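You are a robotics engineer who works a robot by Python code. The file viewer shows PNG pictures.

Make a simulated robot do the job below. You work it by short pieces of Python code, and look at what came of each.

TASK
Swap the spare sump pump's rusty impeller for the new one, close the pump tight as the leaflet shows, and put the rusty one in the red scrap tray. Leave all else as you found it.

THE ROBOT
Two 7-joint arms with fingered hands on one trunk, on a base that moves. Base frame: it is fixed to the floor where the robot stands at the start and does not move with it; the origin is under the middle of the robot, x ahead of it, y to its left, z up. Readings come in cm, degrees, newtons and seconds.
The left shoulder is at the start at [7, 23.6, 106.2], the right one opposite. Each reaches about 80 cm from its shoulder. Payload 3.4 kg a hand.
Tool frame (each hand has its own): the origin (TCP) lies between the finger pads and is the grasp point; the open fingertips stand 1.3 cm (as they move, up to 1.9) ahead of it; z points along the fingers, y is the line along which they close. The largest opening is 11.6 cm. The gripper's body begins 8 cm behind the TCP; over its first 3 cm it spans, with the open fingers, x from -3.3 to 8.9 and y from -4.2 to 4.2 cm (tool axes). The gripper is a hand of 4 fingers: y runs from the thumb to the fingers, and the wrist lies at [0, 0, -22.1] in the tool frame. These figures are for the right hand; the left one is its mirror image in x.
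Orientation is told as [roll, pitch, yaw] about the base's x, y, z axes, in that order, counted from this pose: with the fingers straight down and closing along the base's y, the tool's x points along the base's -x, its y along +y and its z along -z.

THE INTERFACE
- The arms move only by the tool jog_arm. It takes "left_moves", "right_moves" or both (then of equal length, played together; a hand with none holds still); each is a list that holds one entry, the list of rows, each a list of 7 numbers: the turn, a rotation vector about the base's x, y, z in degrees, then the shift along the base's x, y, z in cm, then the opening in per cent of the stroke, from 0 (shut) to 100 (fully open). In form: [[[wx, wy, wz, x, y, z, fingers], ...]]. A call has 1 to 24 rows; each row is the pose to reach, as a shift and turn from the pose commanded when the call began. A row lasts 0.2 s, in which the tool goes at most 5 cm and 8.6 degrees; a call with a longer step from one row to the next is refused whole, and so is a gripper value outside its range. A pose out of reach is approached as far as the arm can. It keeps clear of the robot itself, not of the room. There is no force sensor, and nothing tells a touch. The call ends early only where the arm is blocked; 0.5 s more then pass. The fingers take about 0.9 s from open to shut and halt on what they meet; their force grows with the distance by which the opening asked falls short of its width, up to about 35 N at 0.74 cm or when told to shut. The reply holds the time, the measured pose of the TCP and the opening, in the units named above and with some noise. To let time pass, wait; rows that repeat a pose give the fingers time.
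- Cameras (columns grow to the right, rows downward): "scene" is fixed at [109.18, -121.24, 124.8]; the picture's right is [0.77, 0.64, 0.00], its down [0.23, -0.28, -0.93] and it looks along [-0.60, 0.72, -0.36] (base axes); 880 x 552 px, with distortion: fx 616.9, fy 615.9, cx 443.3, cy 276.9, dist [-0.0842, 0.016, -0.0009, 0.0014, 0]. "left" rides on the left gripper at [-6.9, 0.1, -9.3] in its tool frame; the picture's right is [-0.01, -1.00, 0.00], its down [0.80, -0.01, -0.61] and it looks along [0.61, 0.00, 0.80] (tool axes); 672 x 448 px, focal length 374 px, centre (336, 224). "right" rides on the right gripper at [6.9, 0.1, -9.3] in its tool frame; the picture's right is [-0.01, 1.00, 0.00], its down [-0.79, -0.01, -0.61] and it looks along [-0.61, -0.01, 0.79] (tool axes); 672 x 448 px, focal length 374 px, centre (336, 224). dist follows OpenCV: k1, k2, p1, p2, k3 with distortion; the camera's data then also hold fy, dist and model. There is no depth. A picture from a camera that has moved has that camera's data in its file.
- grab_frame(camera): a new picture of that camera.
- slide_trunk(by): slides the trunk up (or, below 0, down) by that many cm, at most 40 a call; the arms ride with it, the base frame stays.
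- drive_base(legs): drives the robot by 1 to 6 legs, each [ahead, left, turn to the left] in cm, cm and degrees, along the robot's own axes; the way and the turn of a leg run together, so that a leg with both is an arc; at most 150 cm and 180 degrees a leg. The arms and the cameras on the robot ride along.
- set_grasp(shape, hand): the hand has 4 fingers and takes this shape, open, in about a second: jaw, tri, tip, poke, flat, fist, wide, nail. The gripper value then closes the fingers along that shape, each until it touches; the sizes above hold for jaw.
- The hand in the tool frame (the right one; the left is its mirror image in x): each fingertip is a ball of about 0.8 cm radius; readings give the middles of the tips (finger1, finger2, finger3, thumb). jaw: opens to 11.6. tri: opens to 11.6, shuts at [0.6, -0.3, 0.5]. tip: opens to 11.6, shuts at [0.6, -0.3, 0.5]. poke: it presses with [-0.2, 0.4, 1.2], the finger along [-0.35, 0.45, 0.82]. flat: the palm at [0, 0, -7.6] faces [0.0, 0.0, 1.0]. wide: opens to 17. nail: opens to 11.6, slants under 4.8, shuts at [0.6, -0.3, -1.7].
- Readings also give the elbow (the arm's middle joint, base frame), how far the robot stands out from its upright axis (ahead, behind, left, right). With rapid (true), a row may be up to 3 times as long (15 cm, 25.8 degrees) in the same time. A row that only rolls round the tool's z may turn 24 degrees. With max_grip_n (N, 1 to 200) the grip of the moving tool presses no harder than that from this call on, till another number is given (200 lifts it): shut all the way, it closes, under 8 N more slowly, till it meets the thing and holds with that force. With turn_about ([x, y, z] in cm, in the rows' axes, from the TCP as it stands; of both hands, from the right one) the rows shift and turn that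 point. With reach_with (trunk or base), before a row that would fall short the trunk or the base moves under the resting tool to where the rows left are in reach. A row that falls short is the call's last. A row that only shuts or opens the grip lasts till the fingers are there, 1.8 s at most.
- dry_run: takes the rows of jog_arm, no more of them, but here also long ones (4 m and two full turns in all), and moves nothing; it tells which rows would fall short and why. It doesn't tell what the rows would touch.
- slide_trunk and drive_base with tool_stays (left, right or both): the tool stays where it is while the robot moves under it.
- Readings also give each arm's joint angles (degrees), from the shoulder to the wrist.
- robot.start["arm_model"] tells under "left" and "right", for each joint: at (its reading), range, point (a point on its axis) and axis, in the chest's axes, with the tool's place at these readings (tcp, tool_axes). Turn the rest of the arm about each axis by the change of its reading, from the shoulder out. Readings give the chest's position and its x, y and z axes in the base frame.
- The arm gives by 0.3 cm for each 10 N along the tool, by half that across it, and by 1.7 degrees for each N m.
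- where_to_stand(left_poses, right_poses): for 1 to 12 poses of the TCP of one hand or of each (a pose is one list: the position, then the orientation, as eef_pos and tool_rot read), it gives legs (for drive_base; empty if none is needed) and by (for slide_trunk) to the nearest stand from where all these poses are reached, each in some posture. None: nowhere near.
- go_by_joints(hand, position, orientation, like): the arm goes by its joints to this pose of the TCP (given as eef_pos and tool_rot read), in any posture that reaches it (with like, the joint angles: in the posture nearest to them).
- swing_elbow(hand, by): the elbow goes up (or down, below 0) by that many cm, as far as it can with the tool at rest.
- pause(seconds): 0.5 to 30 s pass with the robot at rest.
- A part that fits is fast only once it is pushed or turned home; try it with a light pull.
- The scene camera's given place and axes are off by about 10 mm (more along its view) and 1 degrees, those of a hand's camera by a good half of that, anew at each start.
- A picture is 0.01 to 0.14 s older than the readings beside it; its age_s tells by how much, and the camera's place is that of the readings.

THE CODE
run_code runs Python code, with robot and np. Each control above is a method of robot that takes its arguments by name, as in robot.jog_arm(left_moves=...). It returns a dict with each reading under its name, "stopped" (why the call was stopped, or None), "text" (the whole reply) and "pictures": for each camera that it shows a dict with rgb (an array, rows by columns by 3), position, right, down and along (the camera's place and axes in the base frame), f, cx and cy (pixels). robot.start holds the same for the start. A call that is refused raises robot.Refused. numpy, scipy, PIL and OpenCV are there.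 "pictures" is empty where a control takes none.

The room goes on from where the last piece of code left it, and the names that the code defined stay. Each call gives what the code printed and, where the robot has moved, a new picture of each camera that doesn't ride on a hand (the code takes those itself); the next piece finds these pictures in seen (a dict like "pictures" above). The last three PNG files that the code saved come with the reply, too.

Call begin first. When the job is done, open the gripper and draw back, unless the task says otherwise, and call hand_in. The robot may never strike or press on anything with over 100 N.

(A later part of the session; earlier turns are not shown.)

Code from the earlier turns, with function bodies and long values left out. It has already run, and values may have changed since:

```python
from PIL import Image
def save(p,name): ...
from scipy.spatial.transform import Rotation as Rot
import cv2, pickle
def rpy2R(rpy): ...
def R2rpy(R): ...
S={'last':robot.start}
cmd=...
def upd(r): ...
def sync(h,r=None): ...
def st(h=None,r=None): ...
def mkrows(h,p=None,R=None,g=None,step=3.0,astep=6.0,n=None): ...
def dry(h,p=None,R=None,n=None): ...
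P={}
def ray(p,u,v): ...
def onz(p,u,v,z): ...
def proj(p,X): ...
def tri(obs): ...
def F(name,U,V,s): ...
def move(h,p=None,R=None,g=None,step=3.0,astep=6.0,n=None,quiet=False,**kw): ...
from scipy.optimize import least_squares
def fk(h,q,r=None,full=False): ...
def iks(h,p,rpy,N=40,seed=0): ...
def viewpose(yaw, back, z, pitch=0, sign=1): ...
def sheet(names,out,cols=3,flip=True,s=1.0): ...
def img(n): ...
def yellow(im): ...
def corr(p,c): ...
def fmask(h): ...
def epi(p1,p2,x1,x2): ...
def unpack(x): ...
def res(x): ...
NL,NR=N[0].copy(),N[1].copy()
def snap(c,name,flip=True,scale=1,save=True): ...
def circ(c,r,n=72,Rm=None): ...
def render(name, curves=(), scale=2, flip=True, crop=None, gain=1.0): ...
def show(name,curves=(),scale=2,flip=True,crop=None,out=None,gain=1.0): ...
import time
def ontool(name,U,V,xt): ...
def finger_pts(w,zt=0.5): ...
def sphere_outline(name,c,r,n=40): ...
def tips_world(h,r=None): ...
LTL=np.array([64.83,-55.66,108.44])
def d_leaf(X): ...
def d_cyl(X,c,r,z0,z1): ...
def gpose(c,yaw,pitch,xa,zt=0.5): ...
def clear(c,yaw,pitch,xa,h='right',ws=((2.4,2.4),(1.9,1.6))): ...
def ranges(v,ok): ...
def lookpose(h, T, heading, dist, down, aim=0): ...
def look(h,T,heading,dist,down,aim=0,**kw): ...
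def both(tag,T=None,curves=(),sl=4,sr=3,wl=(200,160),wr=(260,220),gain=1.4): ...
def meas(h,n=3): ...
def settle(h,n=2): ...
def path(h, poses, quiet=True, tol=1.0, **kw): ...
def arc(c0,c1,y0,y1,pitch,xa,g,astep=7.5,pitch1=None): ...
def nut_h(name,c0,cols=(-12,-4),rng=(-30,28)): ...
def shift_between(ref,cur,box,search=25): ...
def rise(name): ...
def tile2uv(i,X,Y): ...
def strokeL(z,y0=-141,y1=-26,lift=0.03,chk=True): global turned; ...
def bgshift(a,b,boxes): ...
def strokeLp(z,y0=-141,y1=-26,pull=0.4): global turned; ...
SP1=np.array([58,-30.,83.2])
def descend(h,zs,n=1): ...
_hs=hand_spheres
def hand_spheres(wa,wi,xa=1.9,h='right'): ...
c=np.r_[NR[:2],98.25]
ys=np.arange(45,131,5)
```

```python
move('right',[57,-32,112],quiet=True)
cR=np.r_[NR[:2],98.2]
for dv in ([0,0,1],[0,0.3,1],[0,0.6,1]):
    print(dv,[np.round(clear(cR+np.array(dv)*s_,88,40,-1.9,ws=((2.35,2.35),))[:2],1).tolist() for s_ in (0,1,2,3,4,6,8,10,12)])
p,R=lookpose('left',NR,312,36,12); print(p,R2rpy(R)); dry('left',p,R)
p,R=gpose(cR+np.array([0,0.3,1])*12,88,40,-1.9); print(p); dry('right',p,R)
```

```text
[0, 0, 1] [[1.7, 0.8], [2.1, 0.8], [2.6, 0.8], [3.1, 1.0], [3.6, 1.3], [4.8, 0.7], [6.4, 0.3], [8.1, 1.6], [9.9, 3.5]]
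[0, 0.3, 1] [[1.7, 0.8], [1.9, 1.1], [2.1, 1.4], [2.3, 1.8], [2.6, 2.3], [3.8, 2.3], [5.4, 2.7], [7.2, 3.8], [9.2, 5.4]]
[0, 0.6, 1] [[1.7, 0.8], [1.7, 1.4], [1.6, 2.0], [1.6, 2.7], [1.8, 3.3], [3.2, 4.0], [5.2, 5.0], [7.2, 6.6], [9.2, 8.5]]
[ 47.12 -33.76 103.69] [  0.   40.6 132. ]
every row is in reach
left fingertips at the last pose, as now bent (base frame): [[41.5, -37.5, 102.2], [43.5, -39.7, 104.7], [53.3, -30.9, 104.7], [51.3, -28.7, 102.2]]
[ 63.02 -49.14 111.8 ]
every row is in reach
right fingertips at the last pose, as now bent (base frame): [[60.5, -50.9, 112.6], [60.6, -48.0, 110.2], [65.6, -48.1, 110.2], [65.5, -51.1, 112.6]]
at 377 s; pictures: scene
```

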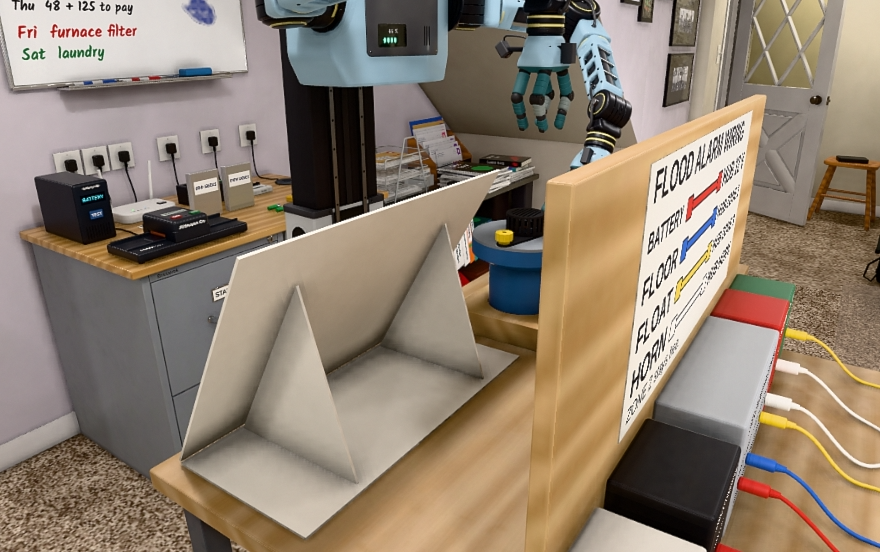

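```python
AP=np.array([0,0.4,1])
p,R=gpose(cR+AP*14,88,40,-1.9); move('right',p,R,g=28)
move('left',[50,-18,104],[0,38,110],quiet=True)
p,R=lookpose('left',NR,312,36,12); move('left',p,R)
p,R=gpose(cR+AP*4,88,40,-1.9); move('right',p,R,step=1.5)
settle('right')
both('r1',NR,[NR,circ(NR,1.22,24),LTL],sl=3,wl=(280,240))
```

```text
right pos [62.93, -47.17, 113.8] rot [0.4, 40.0, 88.2] gap 3.16 q [109.9, 9.7, -118.1, 82.6, 98.2, -106.5, -113.9] elb [47.9, -57.92, 140.2]
 t 380.8 stopped None
OFF by 9.7 13.6 stopped: None
left pos [48.99, -24.25, 103.95] rot [0.2, 38.9, 118.6] gap 11.61 q [88.0, 67.3, -117.0, 143.9, -133.3, 38.4, 119.8] elb [34.63, 15.73, 130.47]
 t 383.6 stopped None
right pos [63.04, -51.26, 103.78] rot [0.3, 40.0, 88.1] gap 3.16 q [99.7, 12.8, -124.9, 83.2, 89.6, -96.4, -111.4] elb [48.99, -59.26, 135.98]
 t 385.6 stopped None
settle err [ 0.01 -0.11 -0.02] [-0.09  0.23 -0.09]
at 387 s; pictures: scene, r1.png
```

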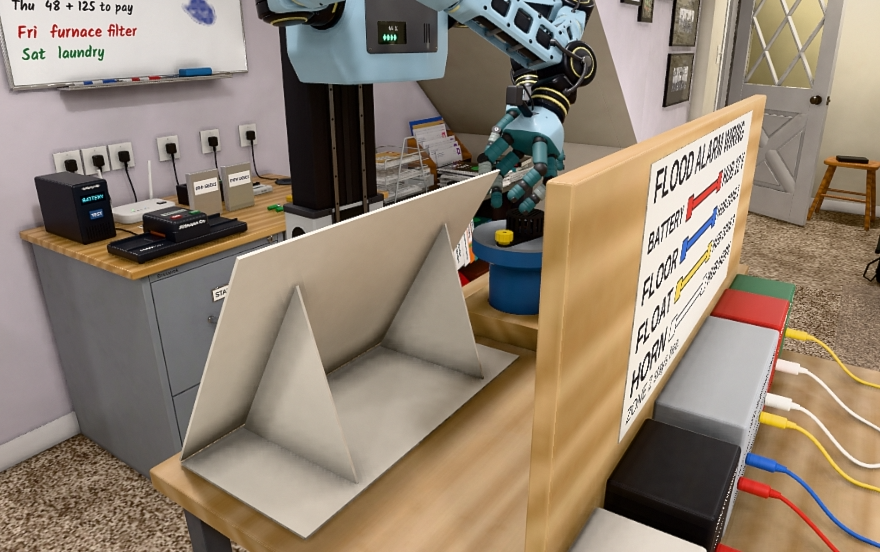

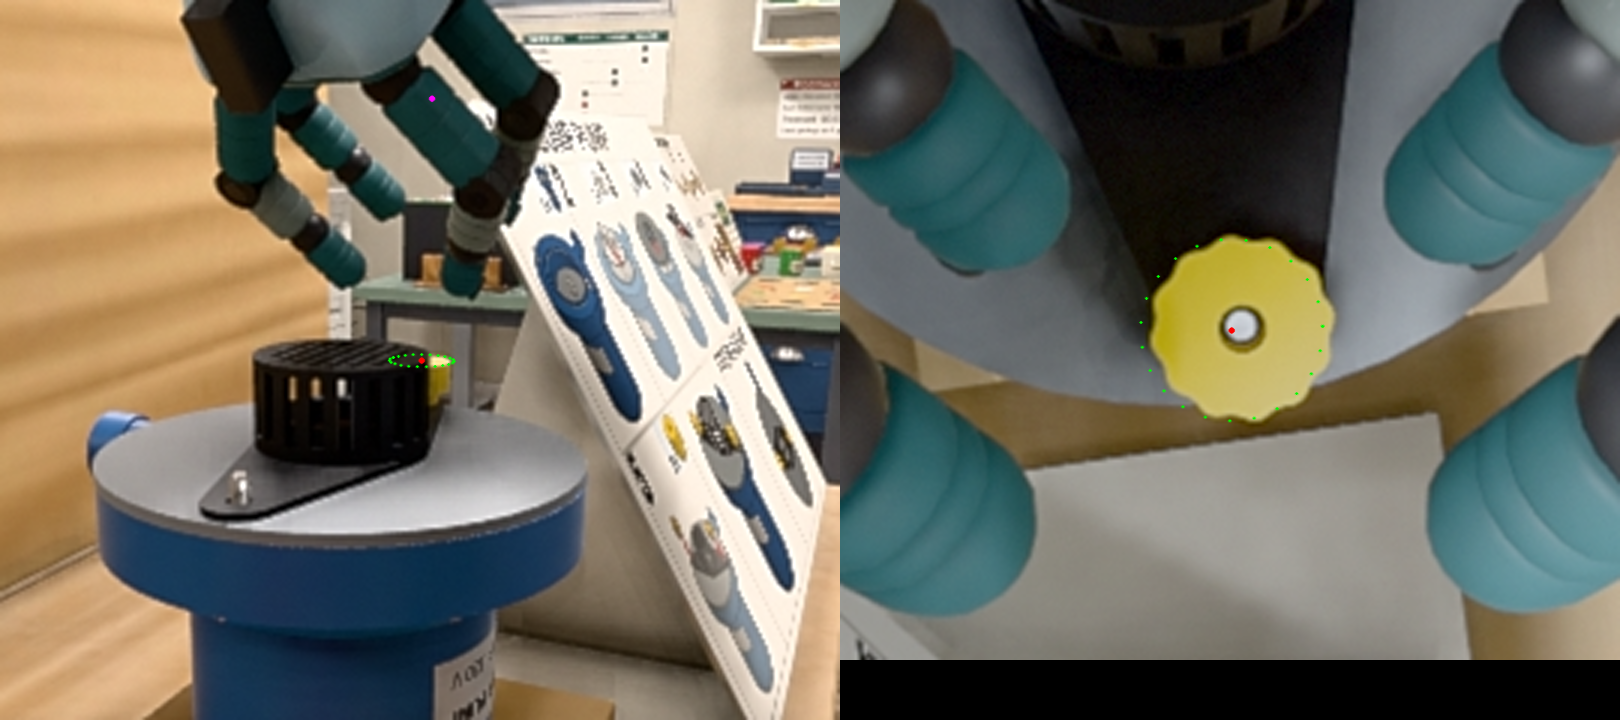

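```python
cR=np.r_[NR[0]+0.08,NR[1]+0.03,98.15]
p,R=gpose(cR,88,40,-1.9); move('right',p,R,step=0.7)
settle('right')
both('r2',NR,[NR,cR],sl=3,wl=(280,240),wr=(300,330),sr=2.4)
```

```text
right pos [63.21, -52.72, 99.82] rot [-0.1, 39.7, 88.0] gap 3.16 q [95.1, 13.5, -127.0, 81.2, 85.9, -92.5, -111.0] elb [48.89, -59.68, 133.49]
 t 389.1 stopped None
settle err [0.11 0.   0.07] [ 0.4  -0.09  0.06]
at 391 s; pictures: scene, r2.png
```

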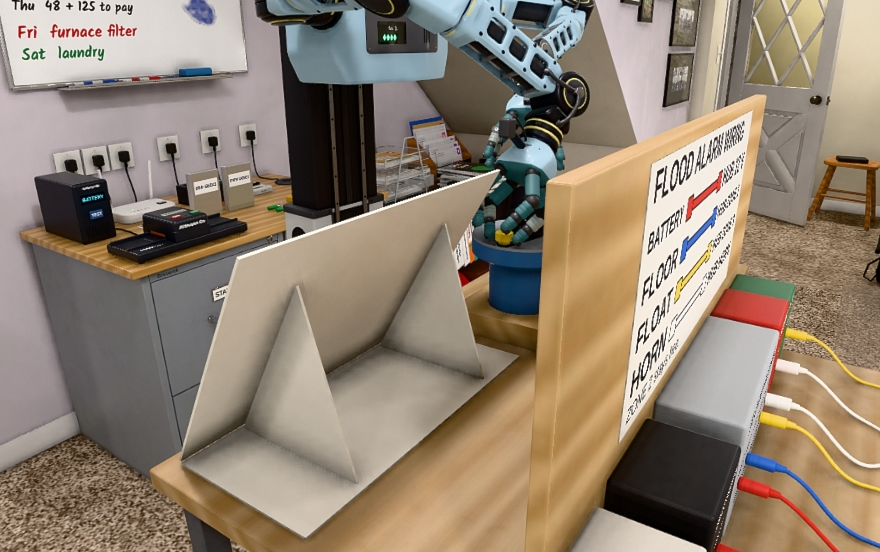

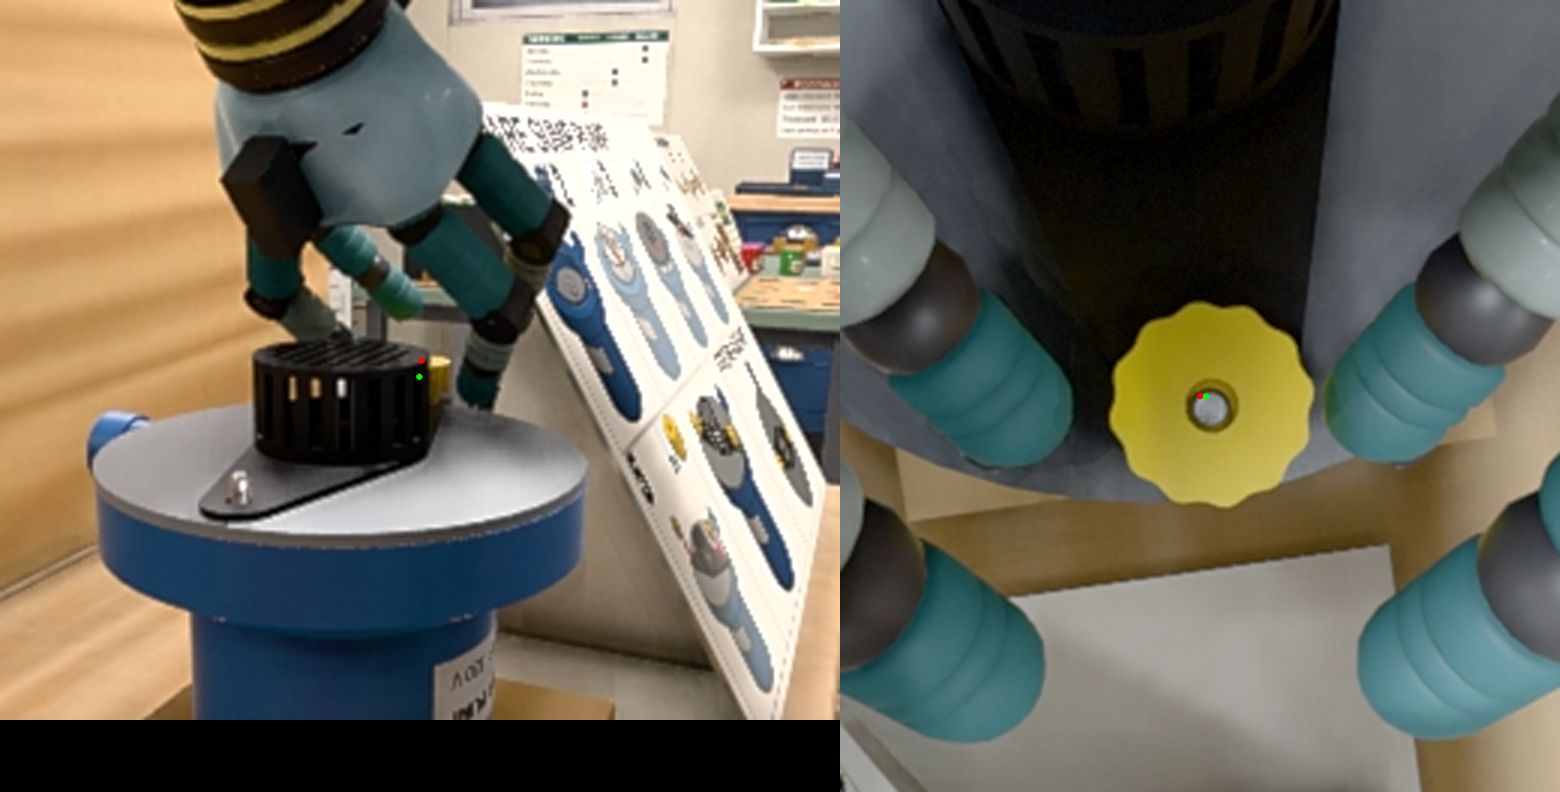

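```python
from scipy.ndimage import map_coordinates
def nutfit(name,c,ang_ok=None):
    # outline of the nut's top (seen from above) on the plane z=c[2]: centre and flute phase (deg, mod 30)
    im=img(name).astype(float); y=(np.minimum(im[...,0],im[...,1])-im[...,2])/(im.max(2)+25)
    hsv=cv2.cvtColor(img(name),cv2.COLOR_RGB2HSV).astype(float); y=y*np.clip((hsv[...,0]-19)/4,0,1)*np.clip((40-hsv[...,0])/4,0,1)*np.clip((hsv[...,2]-50)/40,0,1)
    c=np.array(c,float); th=np.radians(np.arange(0,360,2.)); rr=np.linspace(0.7,1.7,101)
    for it in range(3):
        X=c+np.stack([np.outer(np.cos(th),rr),np.outer(np.sin(th),rr),np.zeros((len(th),len(rr)))],-1)
        uv=proj(P[name],X); v=map_coordinates(y,[uv[...,1]-0.5,uv[...,0]-0.5],order=1)
        ref=np.median(v[:,:10],1); R_=rr[np.argmax(v<0.55*ref[:,None],1)]
        A=np.stack([np.ones_like(th),np.cos(th),np.sin(th),np.cos(12*th),np.sin(12*th)],1)
        s_=least_squares(lambda x:A@x-R_,[1.18,0,0,0,0],loss='cauchy',f_scale=0.02).x
        c[:2]+=s_[1:3]
    return c,s_[0],np.degrees(np.arctan2(s_[4],s_[3]))/12%30,np.hypot(s_[3],s_[4])
print(nutfit('r2R',NR))
cR=cR+[0.12,-0.08,0]
GO=28
path('right',arc(cR,cR,88,71,40,-1.9,GO,astep=5)); upd(robot.pause(seconds=0.5))
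both('r3',NR,[],sl=3,wl=(280,240),wr=(300,330),sr=2.4); print(nutfit('r3R',NR))
move('right',g=0,max_grip_n=35,quiet=True); print(S['last']['right_fingertips'])
path('right',arc(cR,cR,71,109,40,-1.9,0,astep=4),quiet=False); print(upd(robot.pause(seconds=0.5))['right_fingertips'])
both('r4',NR,[],sl=3,wl=(280,240),wr=(300,330),sr=2.4); print(nutfit('r4R',NR))
```

```text
(array([ 63.19, -51.74,  98.78]), np.float64(1.1928143957366872), np.float64(6.535868724779006), np.float64(0.035382177313661355))
(array([ 63.21, -51.67,  98.78]), np.float64(1.1993338225787782), np.float64(6.536213735841257), np.float64(0.035604651223840725))
[[1.91, 0.63, 0.55], [-1.96, 1.57, 0.43], [-1.88, -1.81, 0.4], [1.9, -0.29, 0.45]]
right pos [63.57, -52.72, 99.7] rot [0.1, 40.3, 109.0] gap 0.33 q [97.9, 17.5, -128.9, 94.8, 73.3, -87.7, -118.3] elb [48.54, -61.83, 134.65]
 t 396.9 stopped None
[[1.91, 0.63, 0.55], [-1.93, 1.46, 0.39], [-1.88, -1.81, 0.4], [1.93, -0.24, 0.32]]
(array([ 63.14, -51.69,  98.78]), np.float64(1.2028327519862119), np.float64(7.930751292708155), np.float64(0.03294301224831923))
at 397 s; pictures: scene, r3.png, r4.png
```

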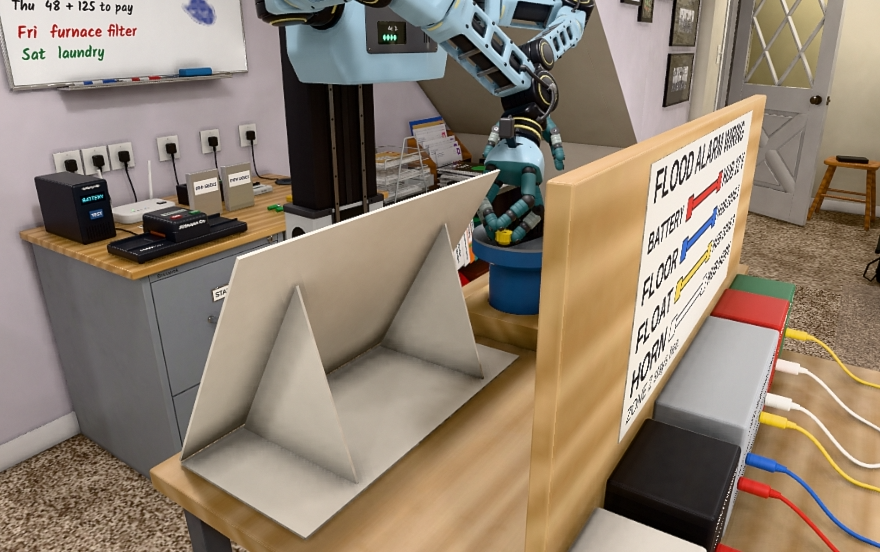

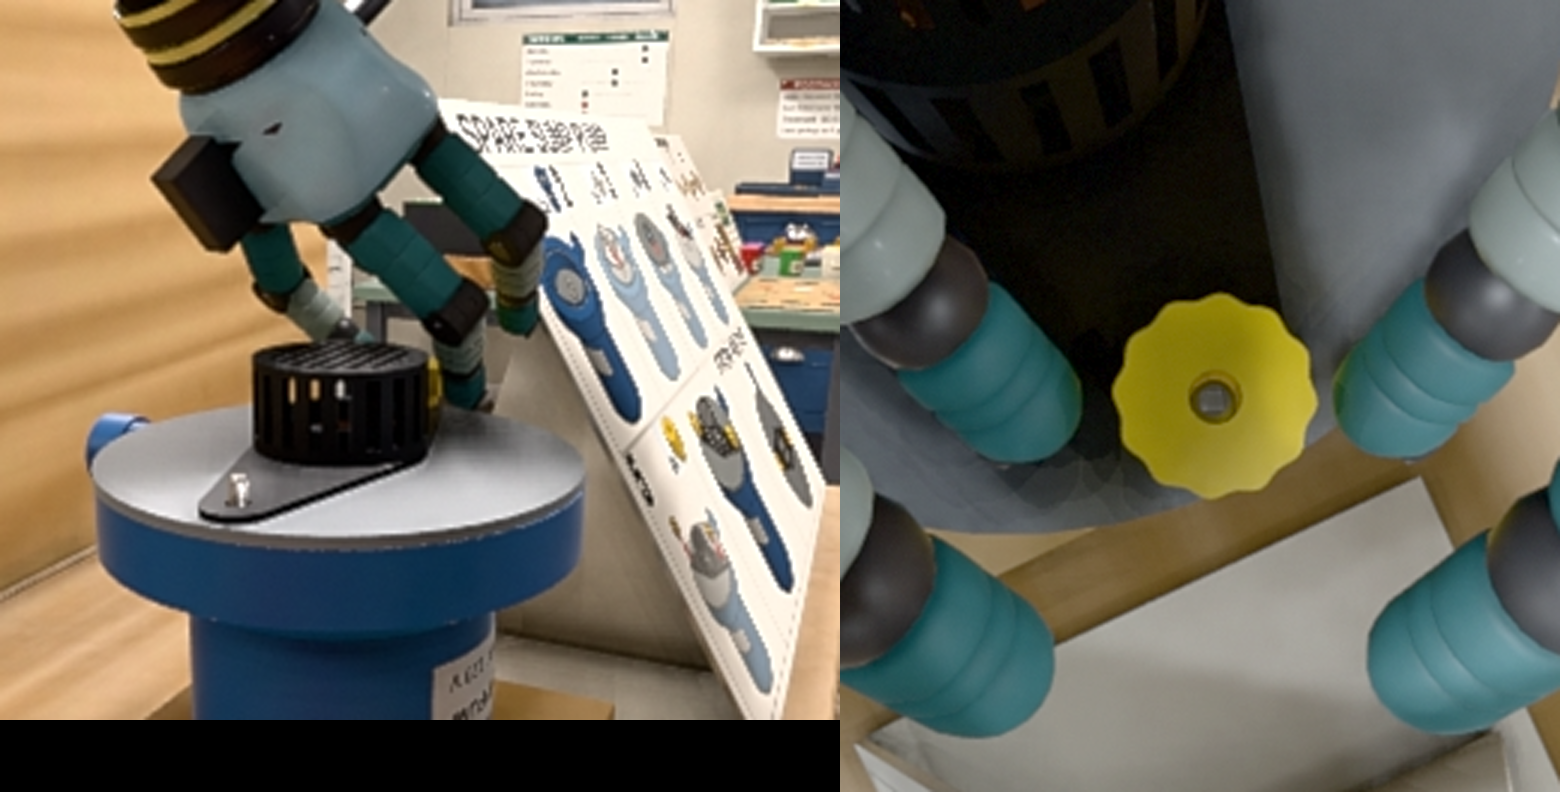

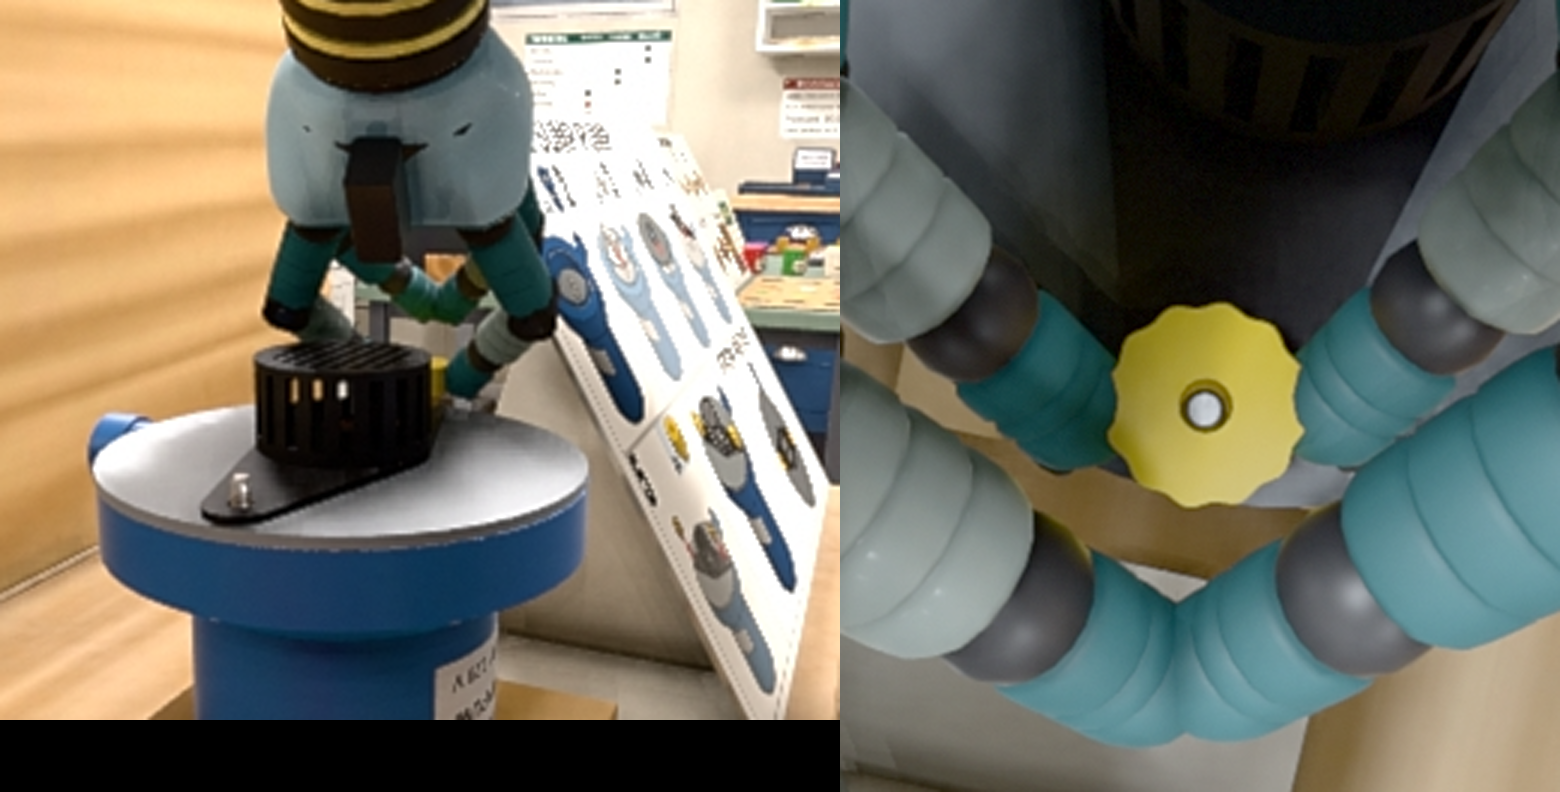

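```python
move('right',g=GO,quiet=True)
path('right',arc(cR,cR,109,71,40,-1.9,GO,astep=7)); snap('right','q',save=False); print('open',nutfit('q',NR))
move('right',g=0,max_grip_n=35,quiet=True); snap('right','q',save=False); print('shut',nutfit('q',NR))
y0=71
for y in (80,90,100,109):
    path('right',arc(cR,cR,y0,y,40,-1.9,0,astep=4)); y0=y; snap('right','q',save=False); print(y,nutfit('q',NR))
move('right',g=GO,quiet=True); snap('right','q',save=False); print('open',nutfit('q',NR))
sc0=np.asarray(robot.start['pictures']['scene']['rgb']); sc=np.asarray(robot.grab_frame(camera='scene')['pictures']['scene']['rgb'])
Image.fromarray(np.hstack([cv2.resize(s_[140:330,400:580].astype(np.uint8),None,fx=4,fy=4,interpolation=cv2.INTER_CUBIC) for s_ in (sc0,sc)])).save('o1.png')
```

```text
open (array([ 63.12, -51.55,  98.78]), np.float64(1.191112960418628), np.float64(7.934532088208296), np.float64(0.03497880681006533))
shut (array([ 63.15, -51.57,  98.78]), np.float64(1.188729498090862), np.float64(3.537852936603276), np.float64(0.03598204886777199))
80 (array([ 63.31, -51.59,  98.78]), np.float64(1.1968968613787936), np.float64(10.366905799709437), np.float64(0.036234830161287215))
90 (array([ 63.17, -51.63,  98.78]), np.float64(1.2005041470873483), np.float64(19.743973833904068), np.float64(0.035527070164176874))
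100 (array([ 63.22, -51.53,  98.78]), np.float64(1.2012353629280093), np.float64(29.28193223404241), np.float64(0.03615848060996376))
109 (array([ 63.23, -51.64,  98.78]), np.float64(1.2163164083557785), np.float64(7.733512775308899), np.float64(0.033688296996765135))
open (array([ 63.27, -51.65,  98.78]), np.float64(1.2057488362903732), np.float64(7.506790106555648), np.float64(0.03552788185897248))
at 415 s; pictures: scene, o1.png
```

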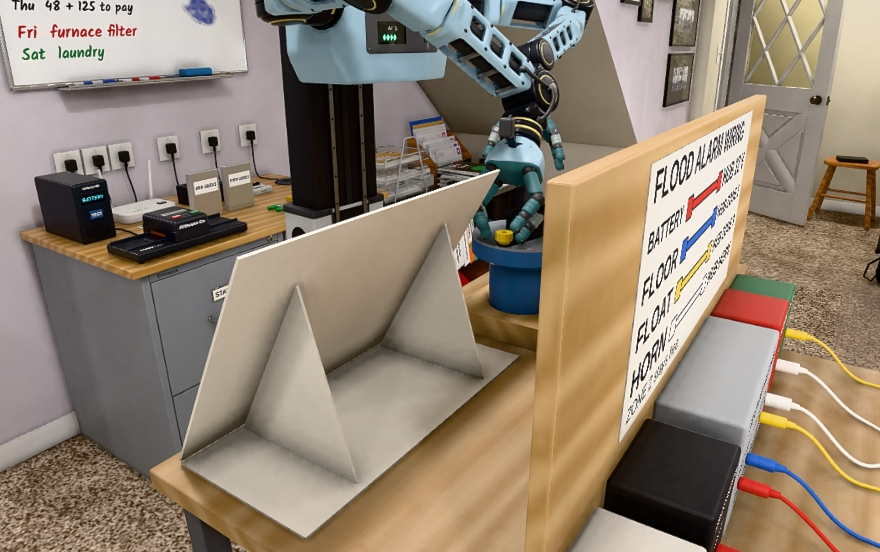

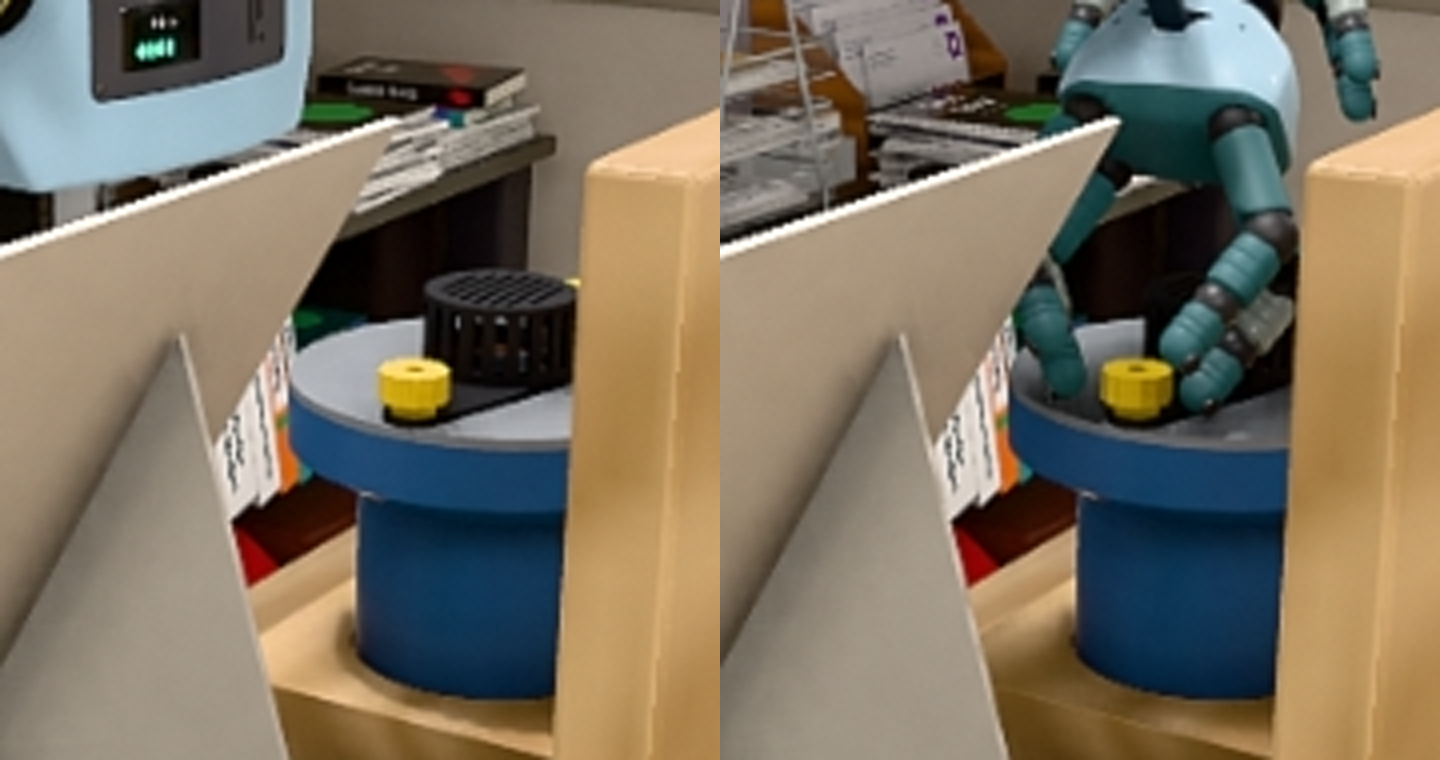

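```python
turnR=61.; phase=7.5
def strokeR(sgn=1,ya=70,yb=110,grip=20,dz=0.0,z=None):
    global turnR,phase
    c=np.r_[cR[:2],(98.15+min(turnR,1550)/3600) if z is None else z]
    y0,y1=(ya,yb) if sgn>0 else (yb,ya)
    ycur=R2rpy(cmd['right']['R'])[2]
    path('right',arc(c,c,ycur,y0,40,-1.9,GO,astep=8))
    if not S['ok']: return
    move('right',g=0,max_grip_n=grip,quiet=True)
    r=path('right',arc(c,c+[0,0,dz],y0,y1,40,-1.9,0,astep=8))
    if not S['ok']: return
    tb=r['right_fingertips']
    move('right',g=GO,quiet=True)
    snap('right','q',save=False); f=nutfit('q',np.r_[cR[:2],c[2]+0.6])
    d=(f[2]-phase-sgn*35+15)%30-15+sgn*35; phase=f[2]; turnR+=d
    return round(d,1),np.round(f[0][:2],2).tolist(),tb[1][1],tb[2][1]
t0=time.time()
for i in range(16):
    o=strokeR()
    print(round(turnR),o)
    if not S['ok']: break
print(time.time()-t0); st('right')
```

```text
94 (np.float64(33.1), [63.25, -51.72], 1.5, -1.91)
126 (np.float64(31.4), [63.2, -51.63], 1.62, -1.94)
170 (np.float64(44.8), [63.27, -51.72], 1.65, -1.83)
208 (np.float64(37.8), [63.24, -51.51], 1.63, -1.74)
242 (np.float64(33.8), [63.2, -51.67], 1.54, -1.78)
274 (np.float64(32.2), [63.31, -51.69], 1.6, -1.8)
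312 (np.float64(38.3), [63.18, -51.61], 1.67, -1.84)
355 (np.float64(42.1), [63.19, -51.62], 1.57, -1.79)
390 (np.float64(35.4), [63.16, -51.53], 1.63, -1.71)
423 (np.float64(33.2), [63.17, -51.64], 1.58, -1.81)
454 (np.float64(31.1), [63.17, -51.53], 1.65, -1.84)
493 (np.float64(38.3), [63.2, -51.58], 1.56, -1.83)
534 (np.float64(41.7), [63.2, -51.58], 1.66, -1.78)
570 (np.float64(35.8), [63.22, -51.67], 1.63, -1.83)
603 (np.float64(33.3), [63.22, -51.68], 1.63, -1.81)
643 (np.float64(39.2), [63.21, -51.66], 1.5, -1.76)
270.5860860347748
right pos [63.43, -52.7, 99.77] rot [-0.1, 40.5, 109.9] gap 3.27 q [93.0, 20.2, -123.9, 94.7, 67.6, -91.3, -119.8] elb [48.19, -62.9, 133.07]
 t 539.4 stopped None
at 539 s; pictures: scene
```

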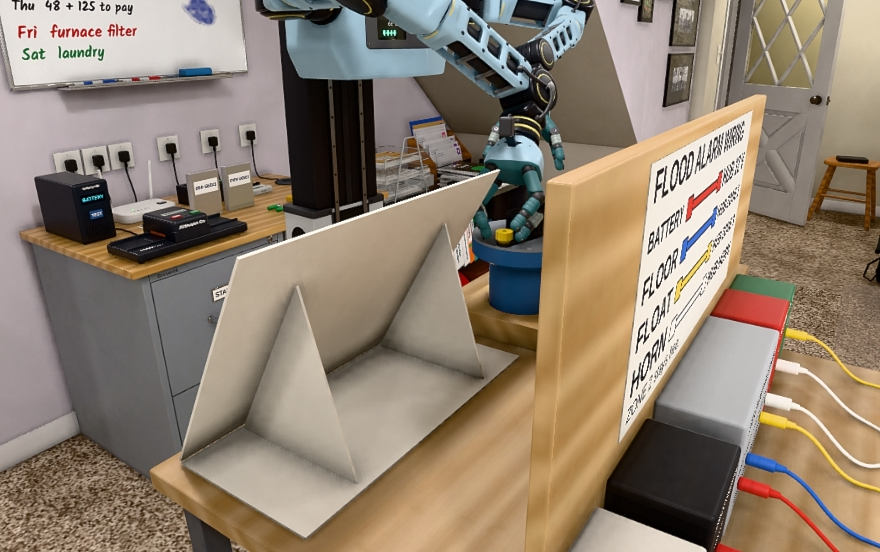

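```python
t0=time.time()
while turnR<1320:
    o=strokeR()
    print(round(turnR),o)
    if not S['ok'] or time.time()-t0>400: break
st('right'); print(S['last']['chest position'])
def scene_crop(name,box=(460,195,560,275),k=8):
    sc=np.asarray(robot.grab_frame(camera='scene')['pictures']['scene']['rgb']).astype(np.uint8)
    im=cv2.resize(sc[box[1]:box[3],box[0]:box[2]],None,fx=k,fy=k,interpolation=cv2.INTER_CUBIC)
    if name: Image.fromarray(im).save(name+'.png')
    return im
_=scene_crop('o1')
```

```text
684 (np.float64(41.4), [63.14, -51.58], 1.59, -1.76)
721 (np.float64(36.5), [63.2, -51.56], 1.59, -1.84)
754 (np.float64(33.1), [63.07, -51.63], 1.61, -1.83)
793 (np.float64(39.0), [63.07, -51.64], 1.59, -1.85)
834 (np.float64(41.4), [63.3, -51.71], 1.58, -1.83)
871 (np.float64(36.5), [63.25, -51.62], 1.45, -1.91)
903 (np.float64(32.8), [63.1, -51.6], 1.5, -1.84)
935 (np.float64(31.7), [63.22, -51.59], 1.62, -1.85)
973 (np.float64(37.9), [63.21, -51.54], 1.57, -1.82)
1014 (np.float64(41.3), [63.2, -51.51], 1.61, -1.75)
1050 (np.float64(36.3), [63.11, -51.58], 1.56, -1.82)
1083 (np.float64(32.7), [63.21, -51.61], 1.65, -1.89)
1122 (np.float64(39.1), [63.22, -51.5], 1.53, -1.75)
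1164 (np.float64(41.8), [63.08, -51.53], 1.63, -1.82)
1200 (np.float64(36.2), [63.26, -51.59], 1.61, -1.83)
1233 (np.float64(32.6), [63.27, -51.59], 1.61, -1.85)
1265 (np.float64(32.1), [63.26, -51.59], 1.6, -1.91)
1303 (np.float64(38.1), [63.26, -51.62], 1.59, -1.76)
1344 (np.float64(41.1), [63.22, -51.76], 1.64, -1.74)
right pos [63.52, -52.72, 100.12] rot [-0.2, 40.4, 109.9] gap 3.24 q [90.4, 22.8, -119.0, 95.8, 64.3, -95.2, -121.3] elb [48.1, -63.99, 131.68]
 t 688.4 stopped None
[15.13, -32.04, 132.9]
at 688 s; pictures: scene, o1.png
```

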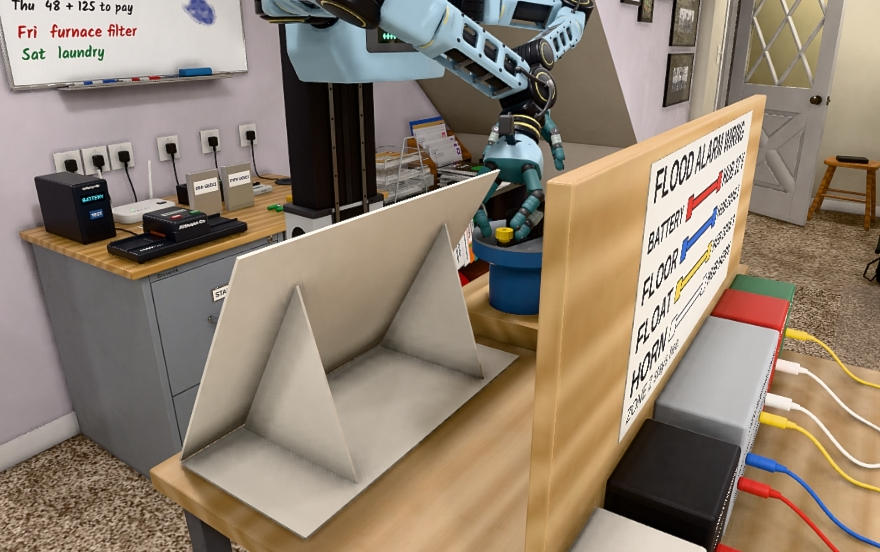

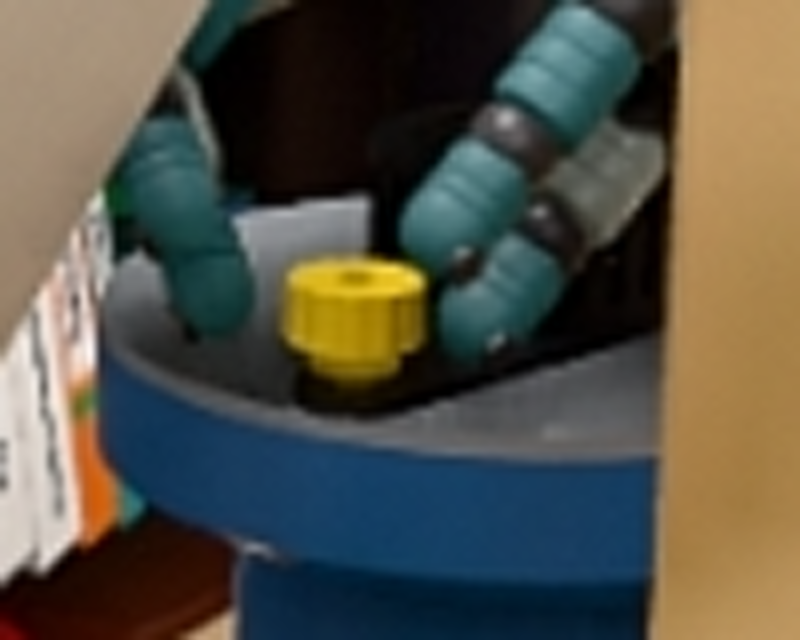

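```python
def nut_scene_v():
    sc=np.asarray(robot.grab_frame(camera='scene')['pictures']['scene']['rgb']).astype(float)[215:255,490:520]
    y=np.clip((np.minimum(sc[...,0],sc[...,1])-sc[...,2])/(sc.max(2)+25)-0.35,0,1)*(sc[...,1]>0.7*sc[...,0])
    return (y.sum(1)@np.arange(215,255))/y.sum()
free=False
for i in range(10):
    c=np.r_[cR[:2],98.15+min(turnR,1550)/3600]
    path('right',arc(c,c,R2rpy(cmd['right']['R'])[2],70,40,-1.9,GO,astep=8))
    move('right',g=0,max_grip_n=20,quiet=True)
    path('right',arc(c,c,70,110,40,-1.9,0,astep=8))
    snap('right','q',save=False); f=nutfit('q',np.r_[cR[:2],c[2]+0.6]); d=(f[2]-phase-35+15)%30-15+35; phase=f[2]; turnR+=d
    v0=nut_scene_v(); z0=S['last']['right_eef_pos'][2]
    move('right',cmd['right']['p']+[0,0,0.4],n=2,quiet=True); z1=upd(robot.pause(seconds=0.5))['right_eef_pos'][2]
    v1=nut_scene_v(); print(round(turnR),'v',round(v0,2),round(v1,2),'dz',round(z1-z0,2))
    if v0-v1>1.3: free=True; break
    move('right',cmd['right']['p']-[0,0,0.4],n=2,quiet=True)
    move('right',g=GO,quiet=True)
_=scene_crop('o1'); print(free)
```

```text
1381 v 234.3 234.27 dz 0.11
1414 v 234.21 234.2 dz 0.22
1453 v 234.07 230.39 dz 0.47
True
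at 712 s; pictures: scene, o1.png
```

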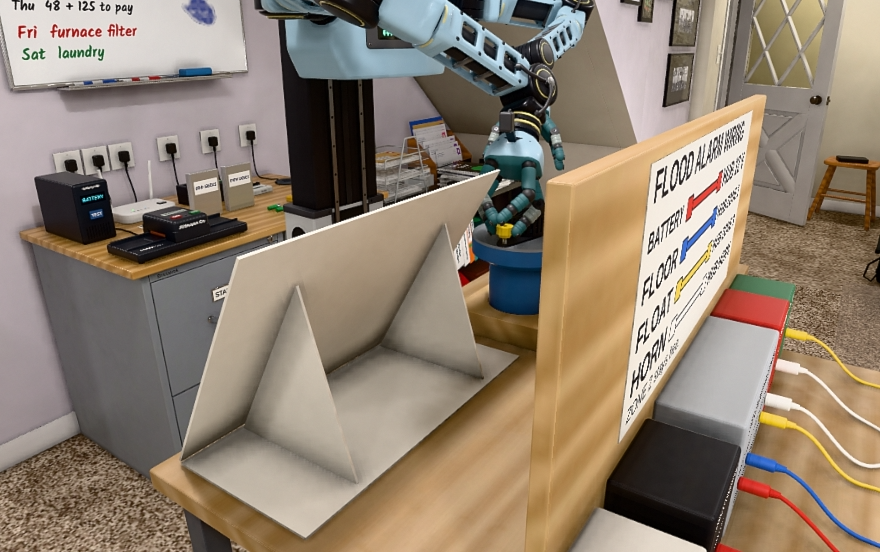

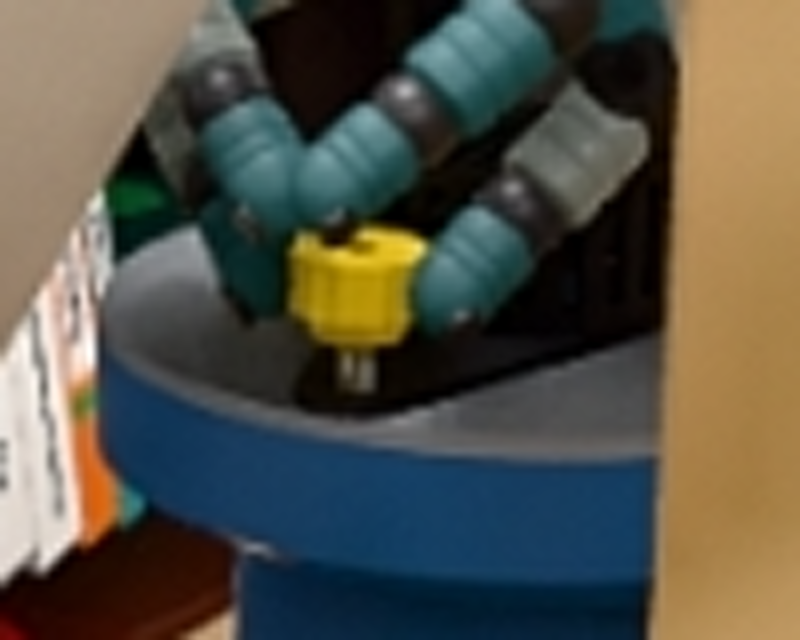

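```python
c1=np.r_[cR[:2],98.15+0.4+0.4]
p,R=gpose(c1+[0,0,0.8],110,40,-1.9); move('right',p,R,step=0.4,quiet=True)
path('right',arc(c1+[0,0,0.8],c1+[0,0.2,1.2],110,90,40,-1.9,0,astep=5)); upd(robot.pause(seconds=0.5))
both('r5',NR,[],sl=3,wl=(280,240),wr=(300,330),sr=2.4)
move('left',[52,8,112],[0,20,90])
p,R=gpose(cR+np.array([0,0.6,1])*13,90,40,-1.9); move('right',p,R,step=1.5)
r=upd(robot.slide_trunk(by=-11,tool_stays='both')); st()
p,R=gpose([51,-30,83.1],90,40,-1.9); _=dry('right',p,R)
```

```text
left pos [52.21, 7.95, 111.86] rot [-0.4, 20.3, 89.9] gap 11.61 q [98.6, 97.0, -98.8, 109.2, -71.4, 85.5, 11.5] elb [21.74, 19.35, 132.85]
 t 717.4 stopped None
right pos [63.09, -44.89, 112.72] rot [0.3, 40.4, 90.0] gap 0.43 q [104.3, 6.1, -116.1, 79.0, 94.0, -106.8, -113.4] elb [48.57, -56.18, 139.32]
 t 719.7 stopped None
left pos [52.13, 7.94, 112.01] rot [-0.3, 20.1, 90.0] gap 11.61 q [109.3, 93.5, -90.6, 105.8, -66.0, 102.4, 18.3] elb [23.0, 19.03, 123.49]
right pos [63.11, -44.93, 112.76] rot [0.3, 40.4, 90.0] gap 0.47 q [115.7, 7.3, -111.4, 77.9, 100.3, -115.4, -119.5] elb [46.87, -56.48, 133.69]
 t 722.0 stopped None
every row is in reach
right fingertips at the last pose, as now bent (base frame): [[50.2, -32.8, 85.6], [49.3, -29.9, 83.1], [52.7, -29.9, 83.1], [51.2, -32.8, 85.7]]
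at 722 s; pictures: scene, r5.png
```

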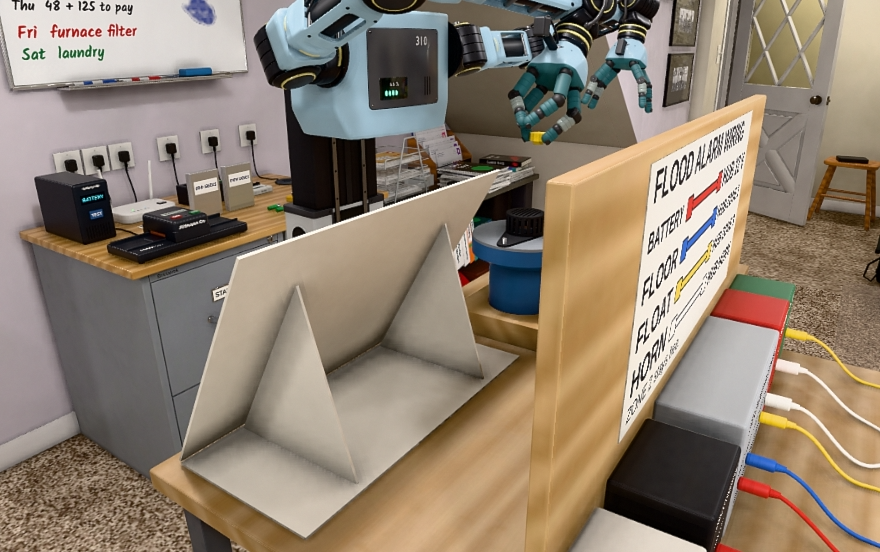

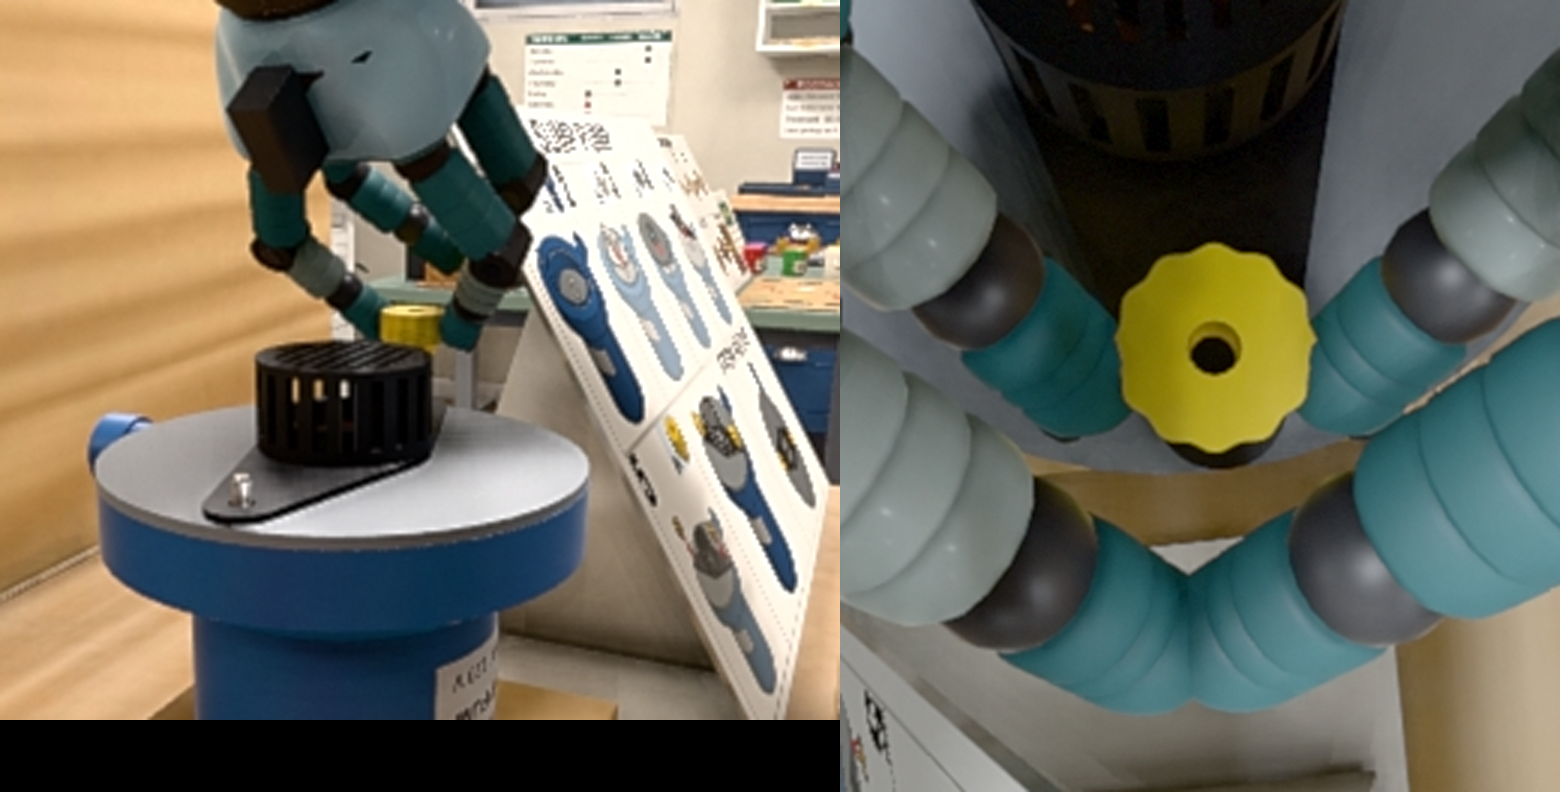

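```python
SP2=np.array([51,-30,83.0])
p,R=gpose([52,-30,104],90,40,-1.9); move('right',p,R,step=2)
if S['ok']:
    p,R=gpose(SP2+[0,0,1.3],90,40,-1.9); move('right',p,R,step=2)
    settle('right')
snap('right','r6R',save=False); snap('left','r6L',save=False)
Image.fromarray(np.hstack([render('r6L',[SP2],1.5),render('r6R',[SP2],2.24,True,(190,0,490,300),1.4)])).save('o1.png')
print(S['last']['right_fingertips'])
```

```text
right pos [51.95, -31.15, 105.62] rot [0.1, 40.5, 89.9] gap 0.47 q [116.6, -17.6, -115.2, 76.9, 119.3, -106.8, -98.3] elb [44.84, -44.83, 132.91]
 t 724.5 stopped None
right pos [50.83, -31.14, 85.9] rot [0.4, 40.5, 90.0] gap 0.46 q [79.8, -21.2, -121.0, 62.6, 91.2, -101.8, -94.1] elb [46.15, -43.4, 117.09]
 t 727.2 stopped None
settle err [-0.16 -0.01 -0.01] [-0.3   0.23 -0.19]
[[1.88, 0.76, 0.47], [-1.92, 1.5, 0.43], [-1.92, -1.68, 0.44], [1.82, -0.26, 0.29]]
at 729 s; pictures: scene, o1.png
```

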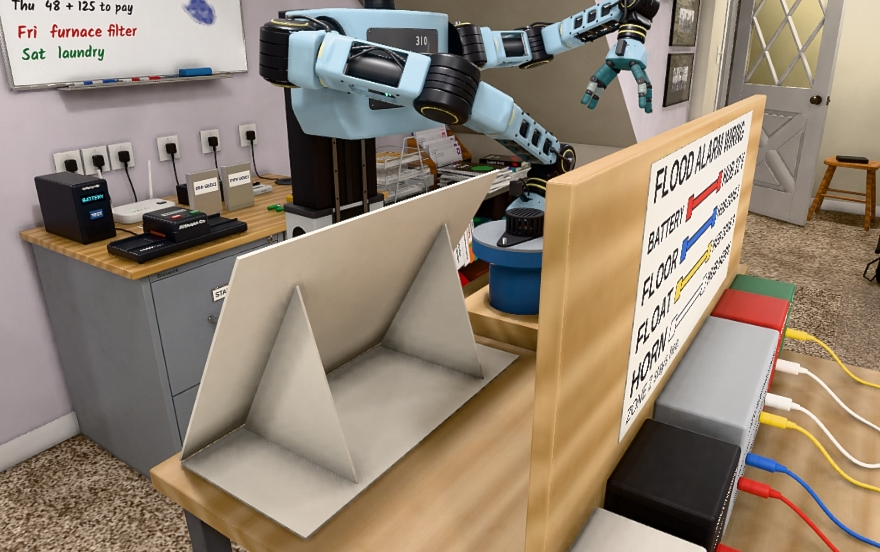

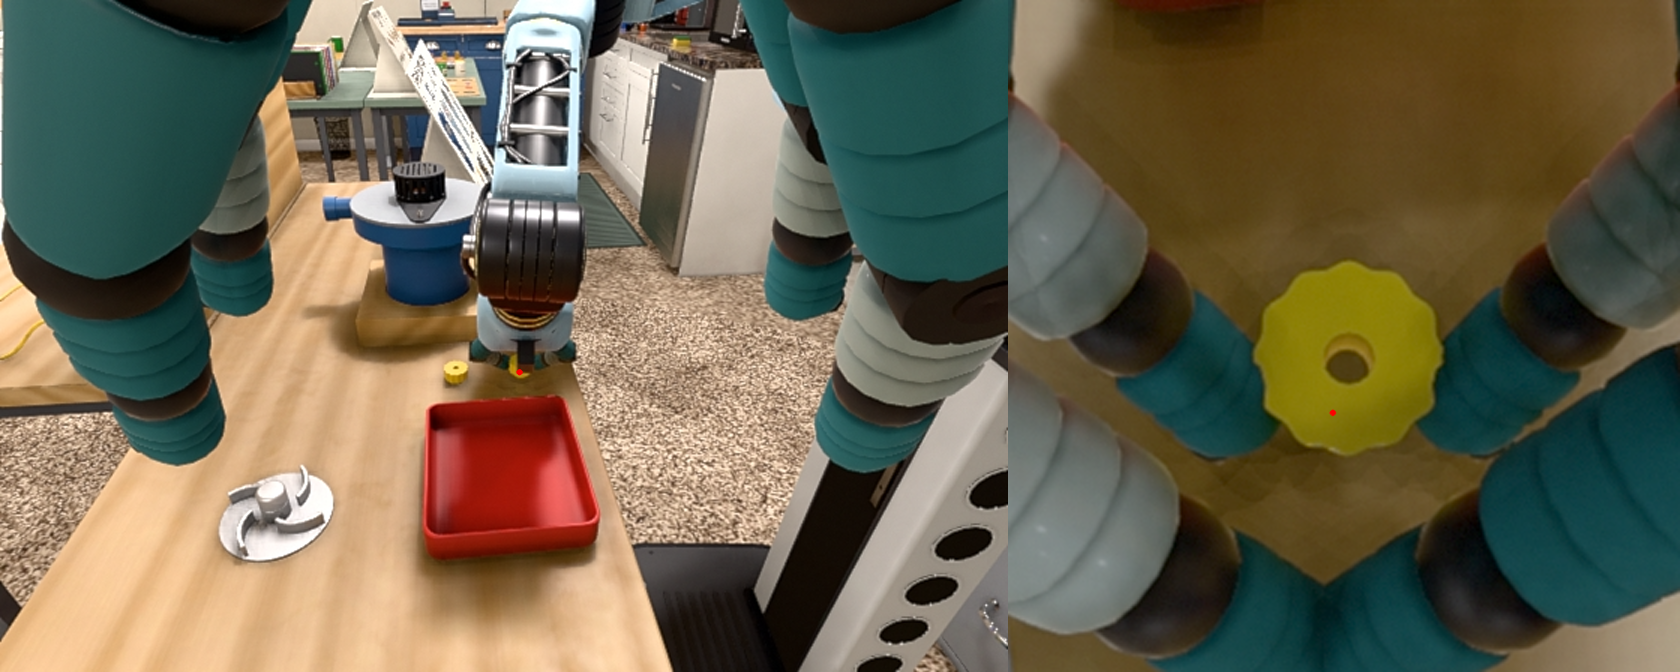

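```python
descend('right',[84.9,84.65,84.5],1)
move('right',g=30,quiet=True)
snap('right','r7R',save=False)
move('right',cmd['right']['p']+[0,0,4],step=1.0,quiet=True); upd(robot.pause(seconds=0.5))
both('r8',SP2,[],sl=4,wl=(200,160)); print(nutfit('r8R',[51.2,-29.5,83.7]))
```

```text
cmd z 84.90 err [ 0.02  0.11 -0.06] rot [-0.1  -0.15  0.33]
cmd z 84.65 err [0.11 0.03 0.05] rot [-0.1  -0.08  0.26]
cmd z 84.50 err [-0.09  0.07 -0.07] rot [-0.1  -0.15  0.33]
(array([ 51.12, -29.35,  83.7 ]), np.float64(1.2163980428215224), np.float64(29.644806843230185), np.float64(0.036889997232891374))
at 736 s; pictures: scene, r8.png
```

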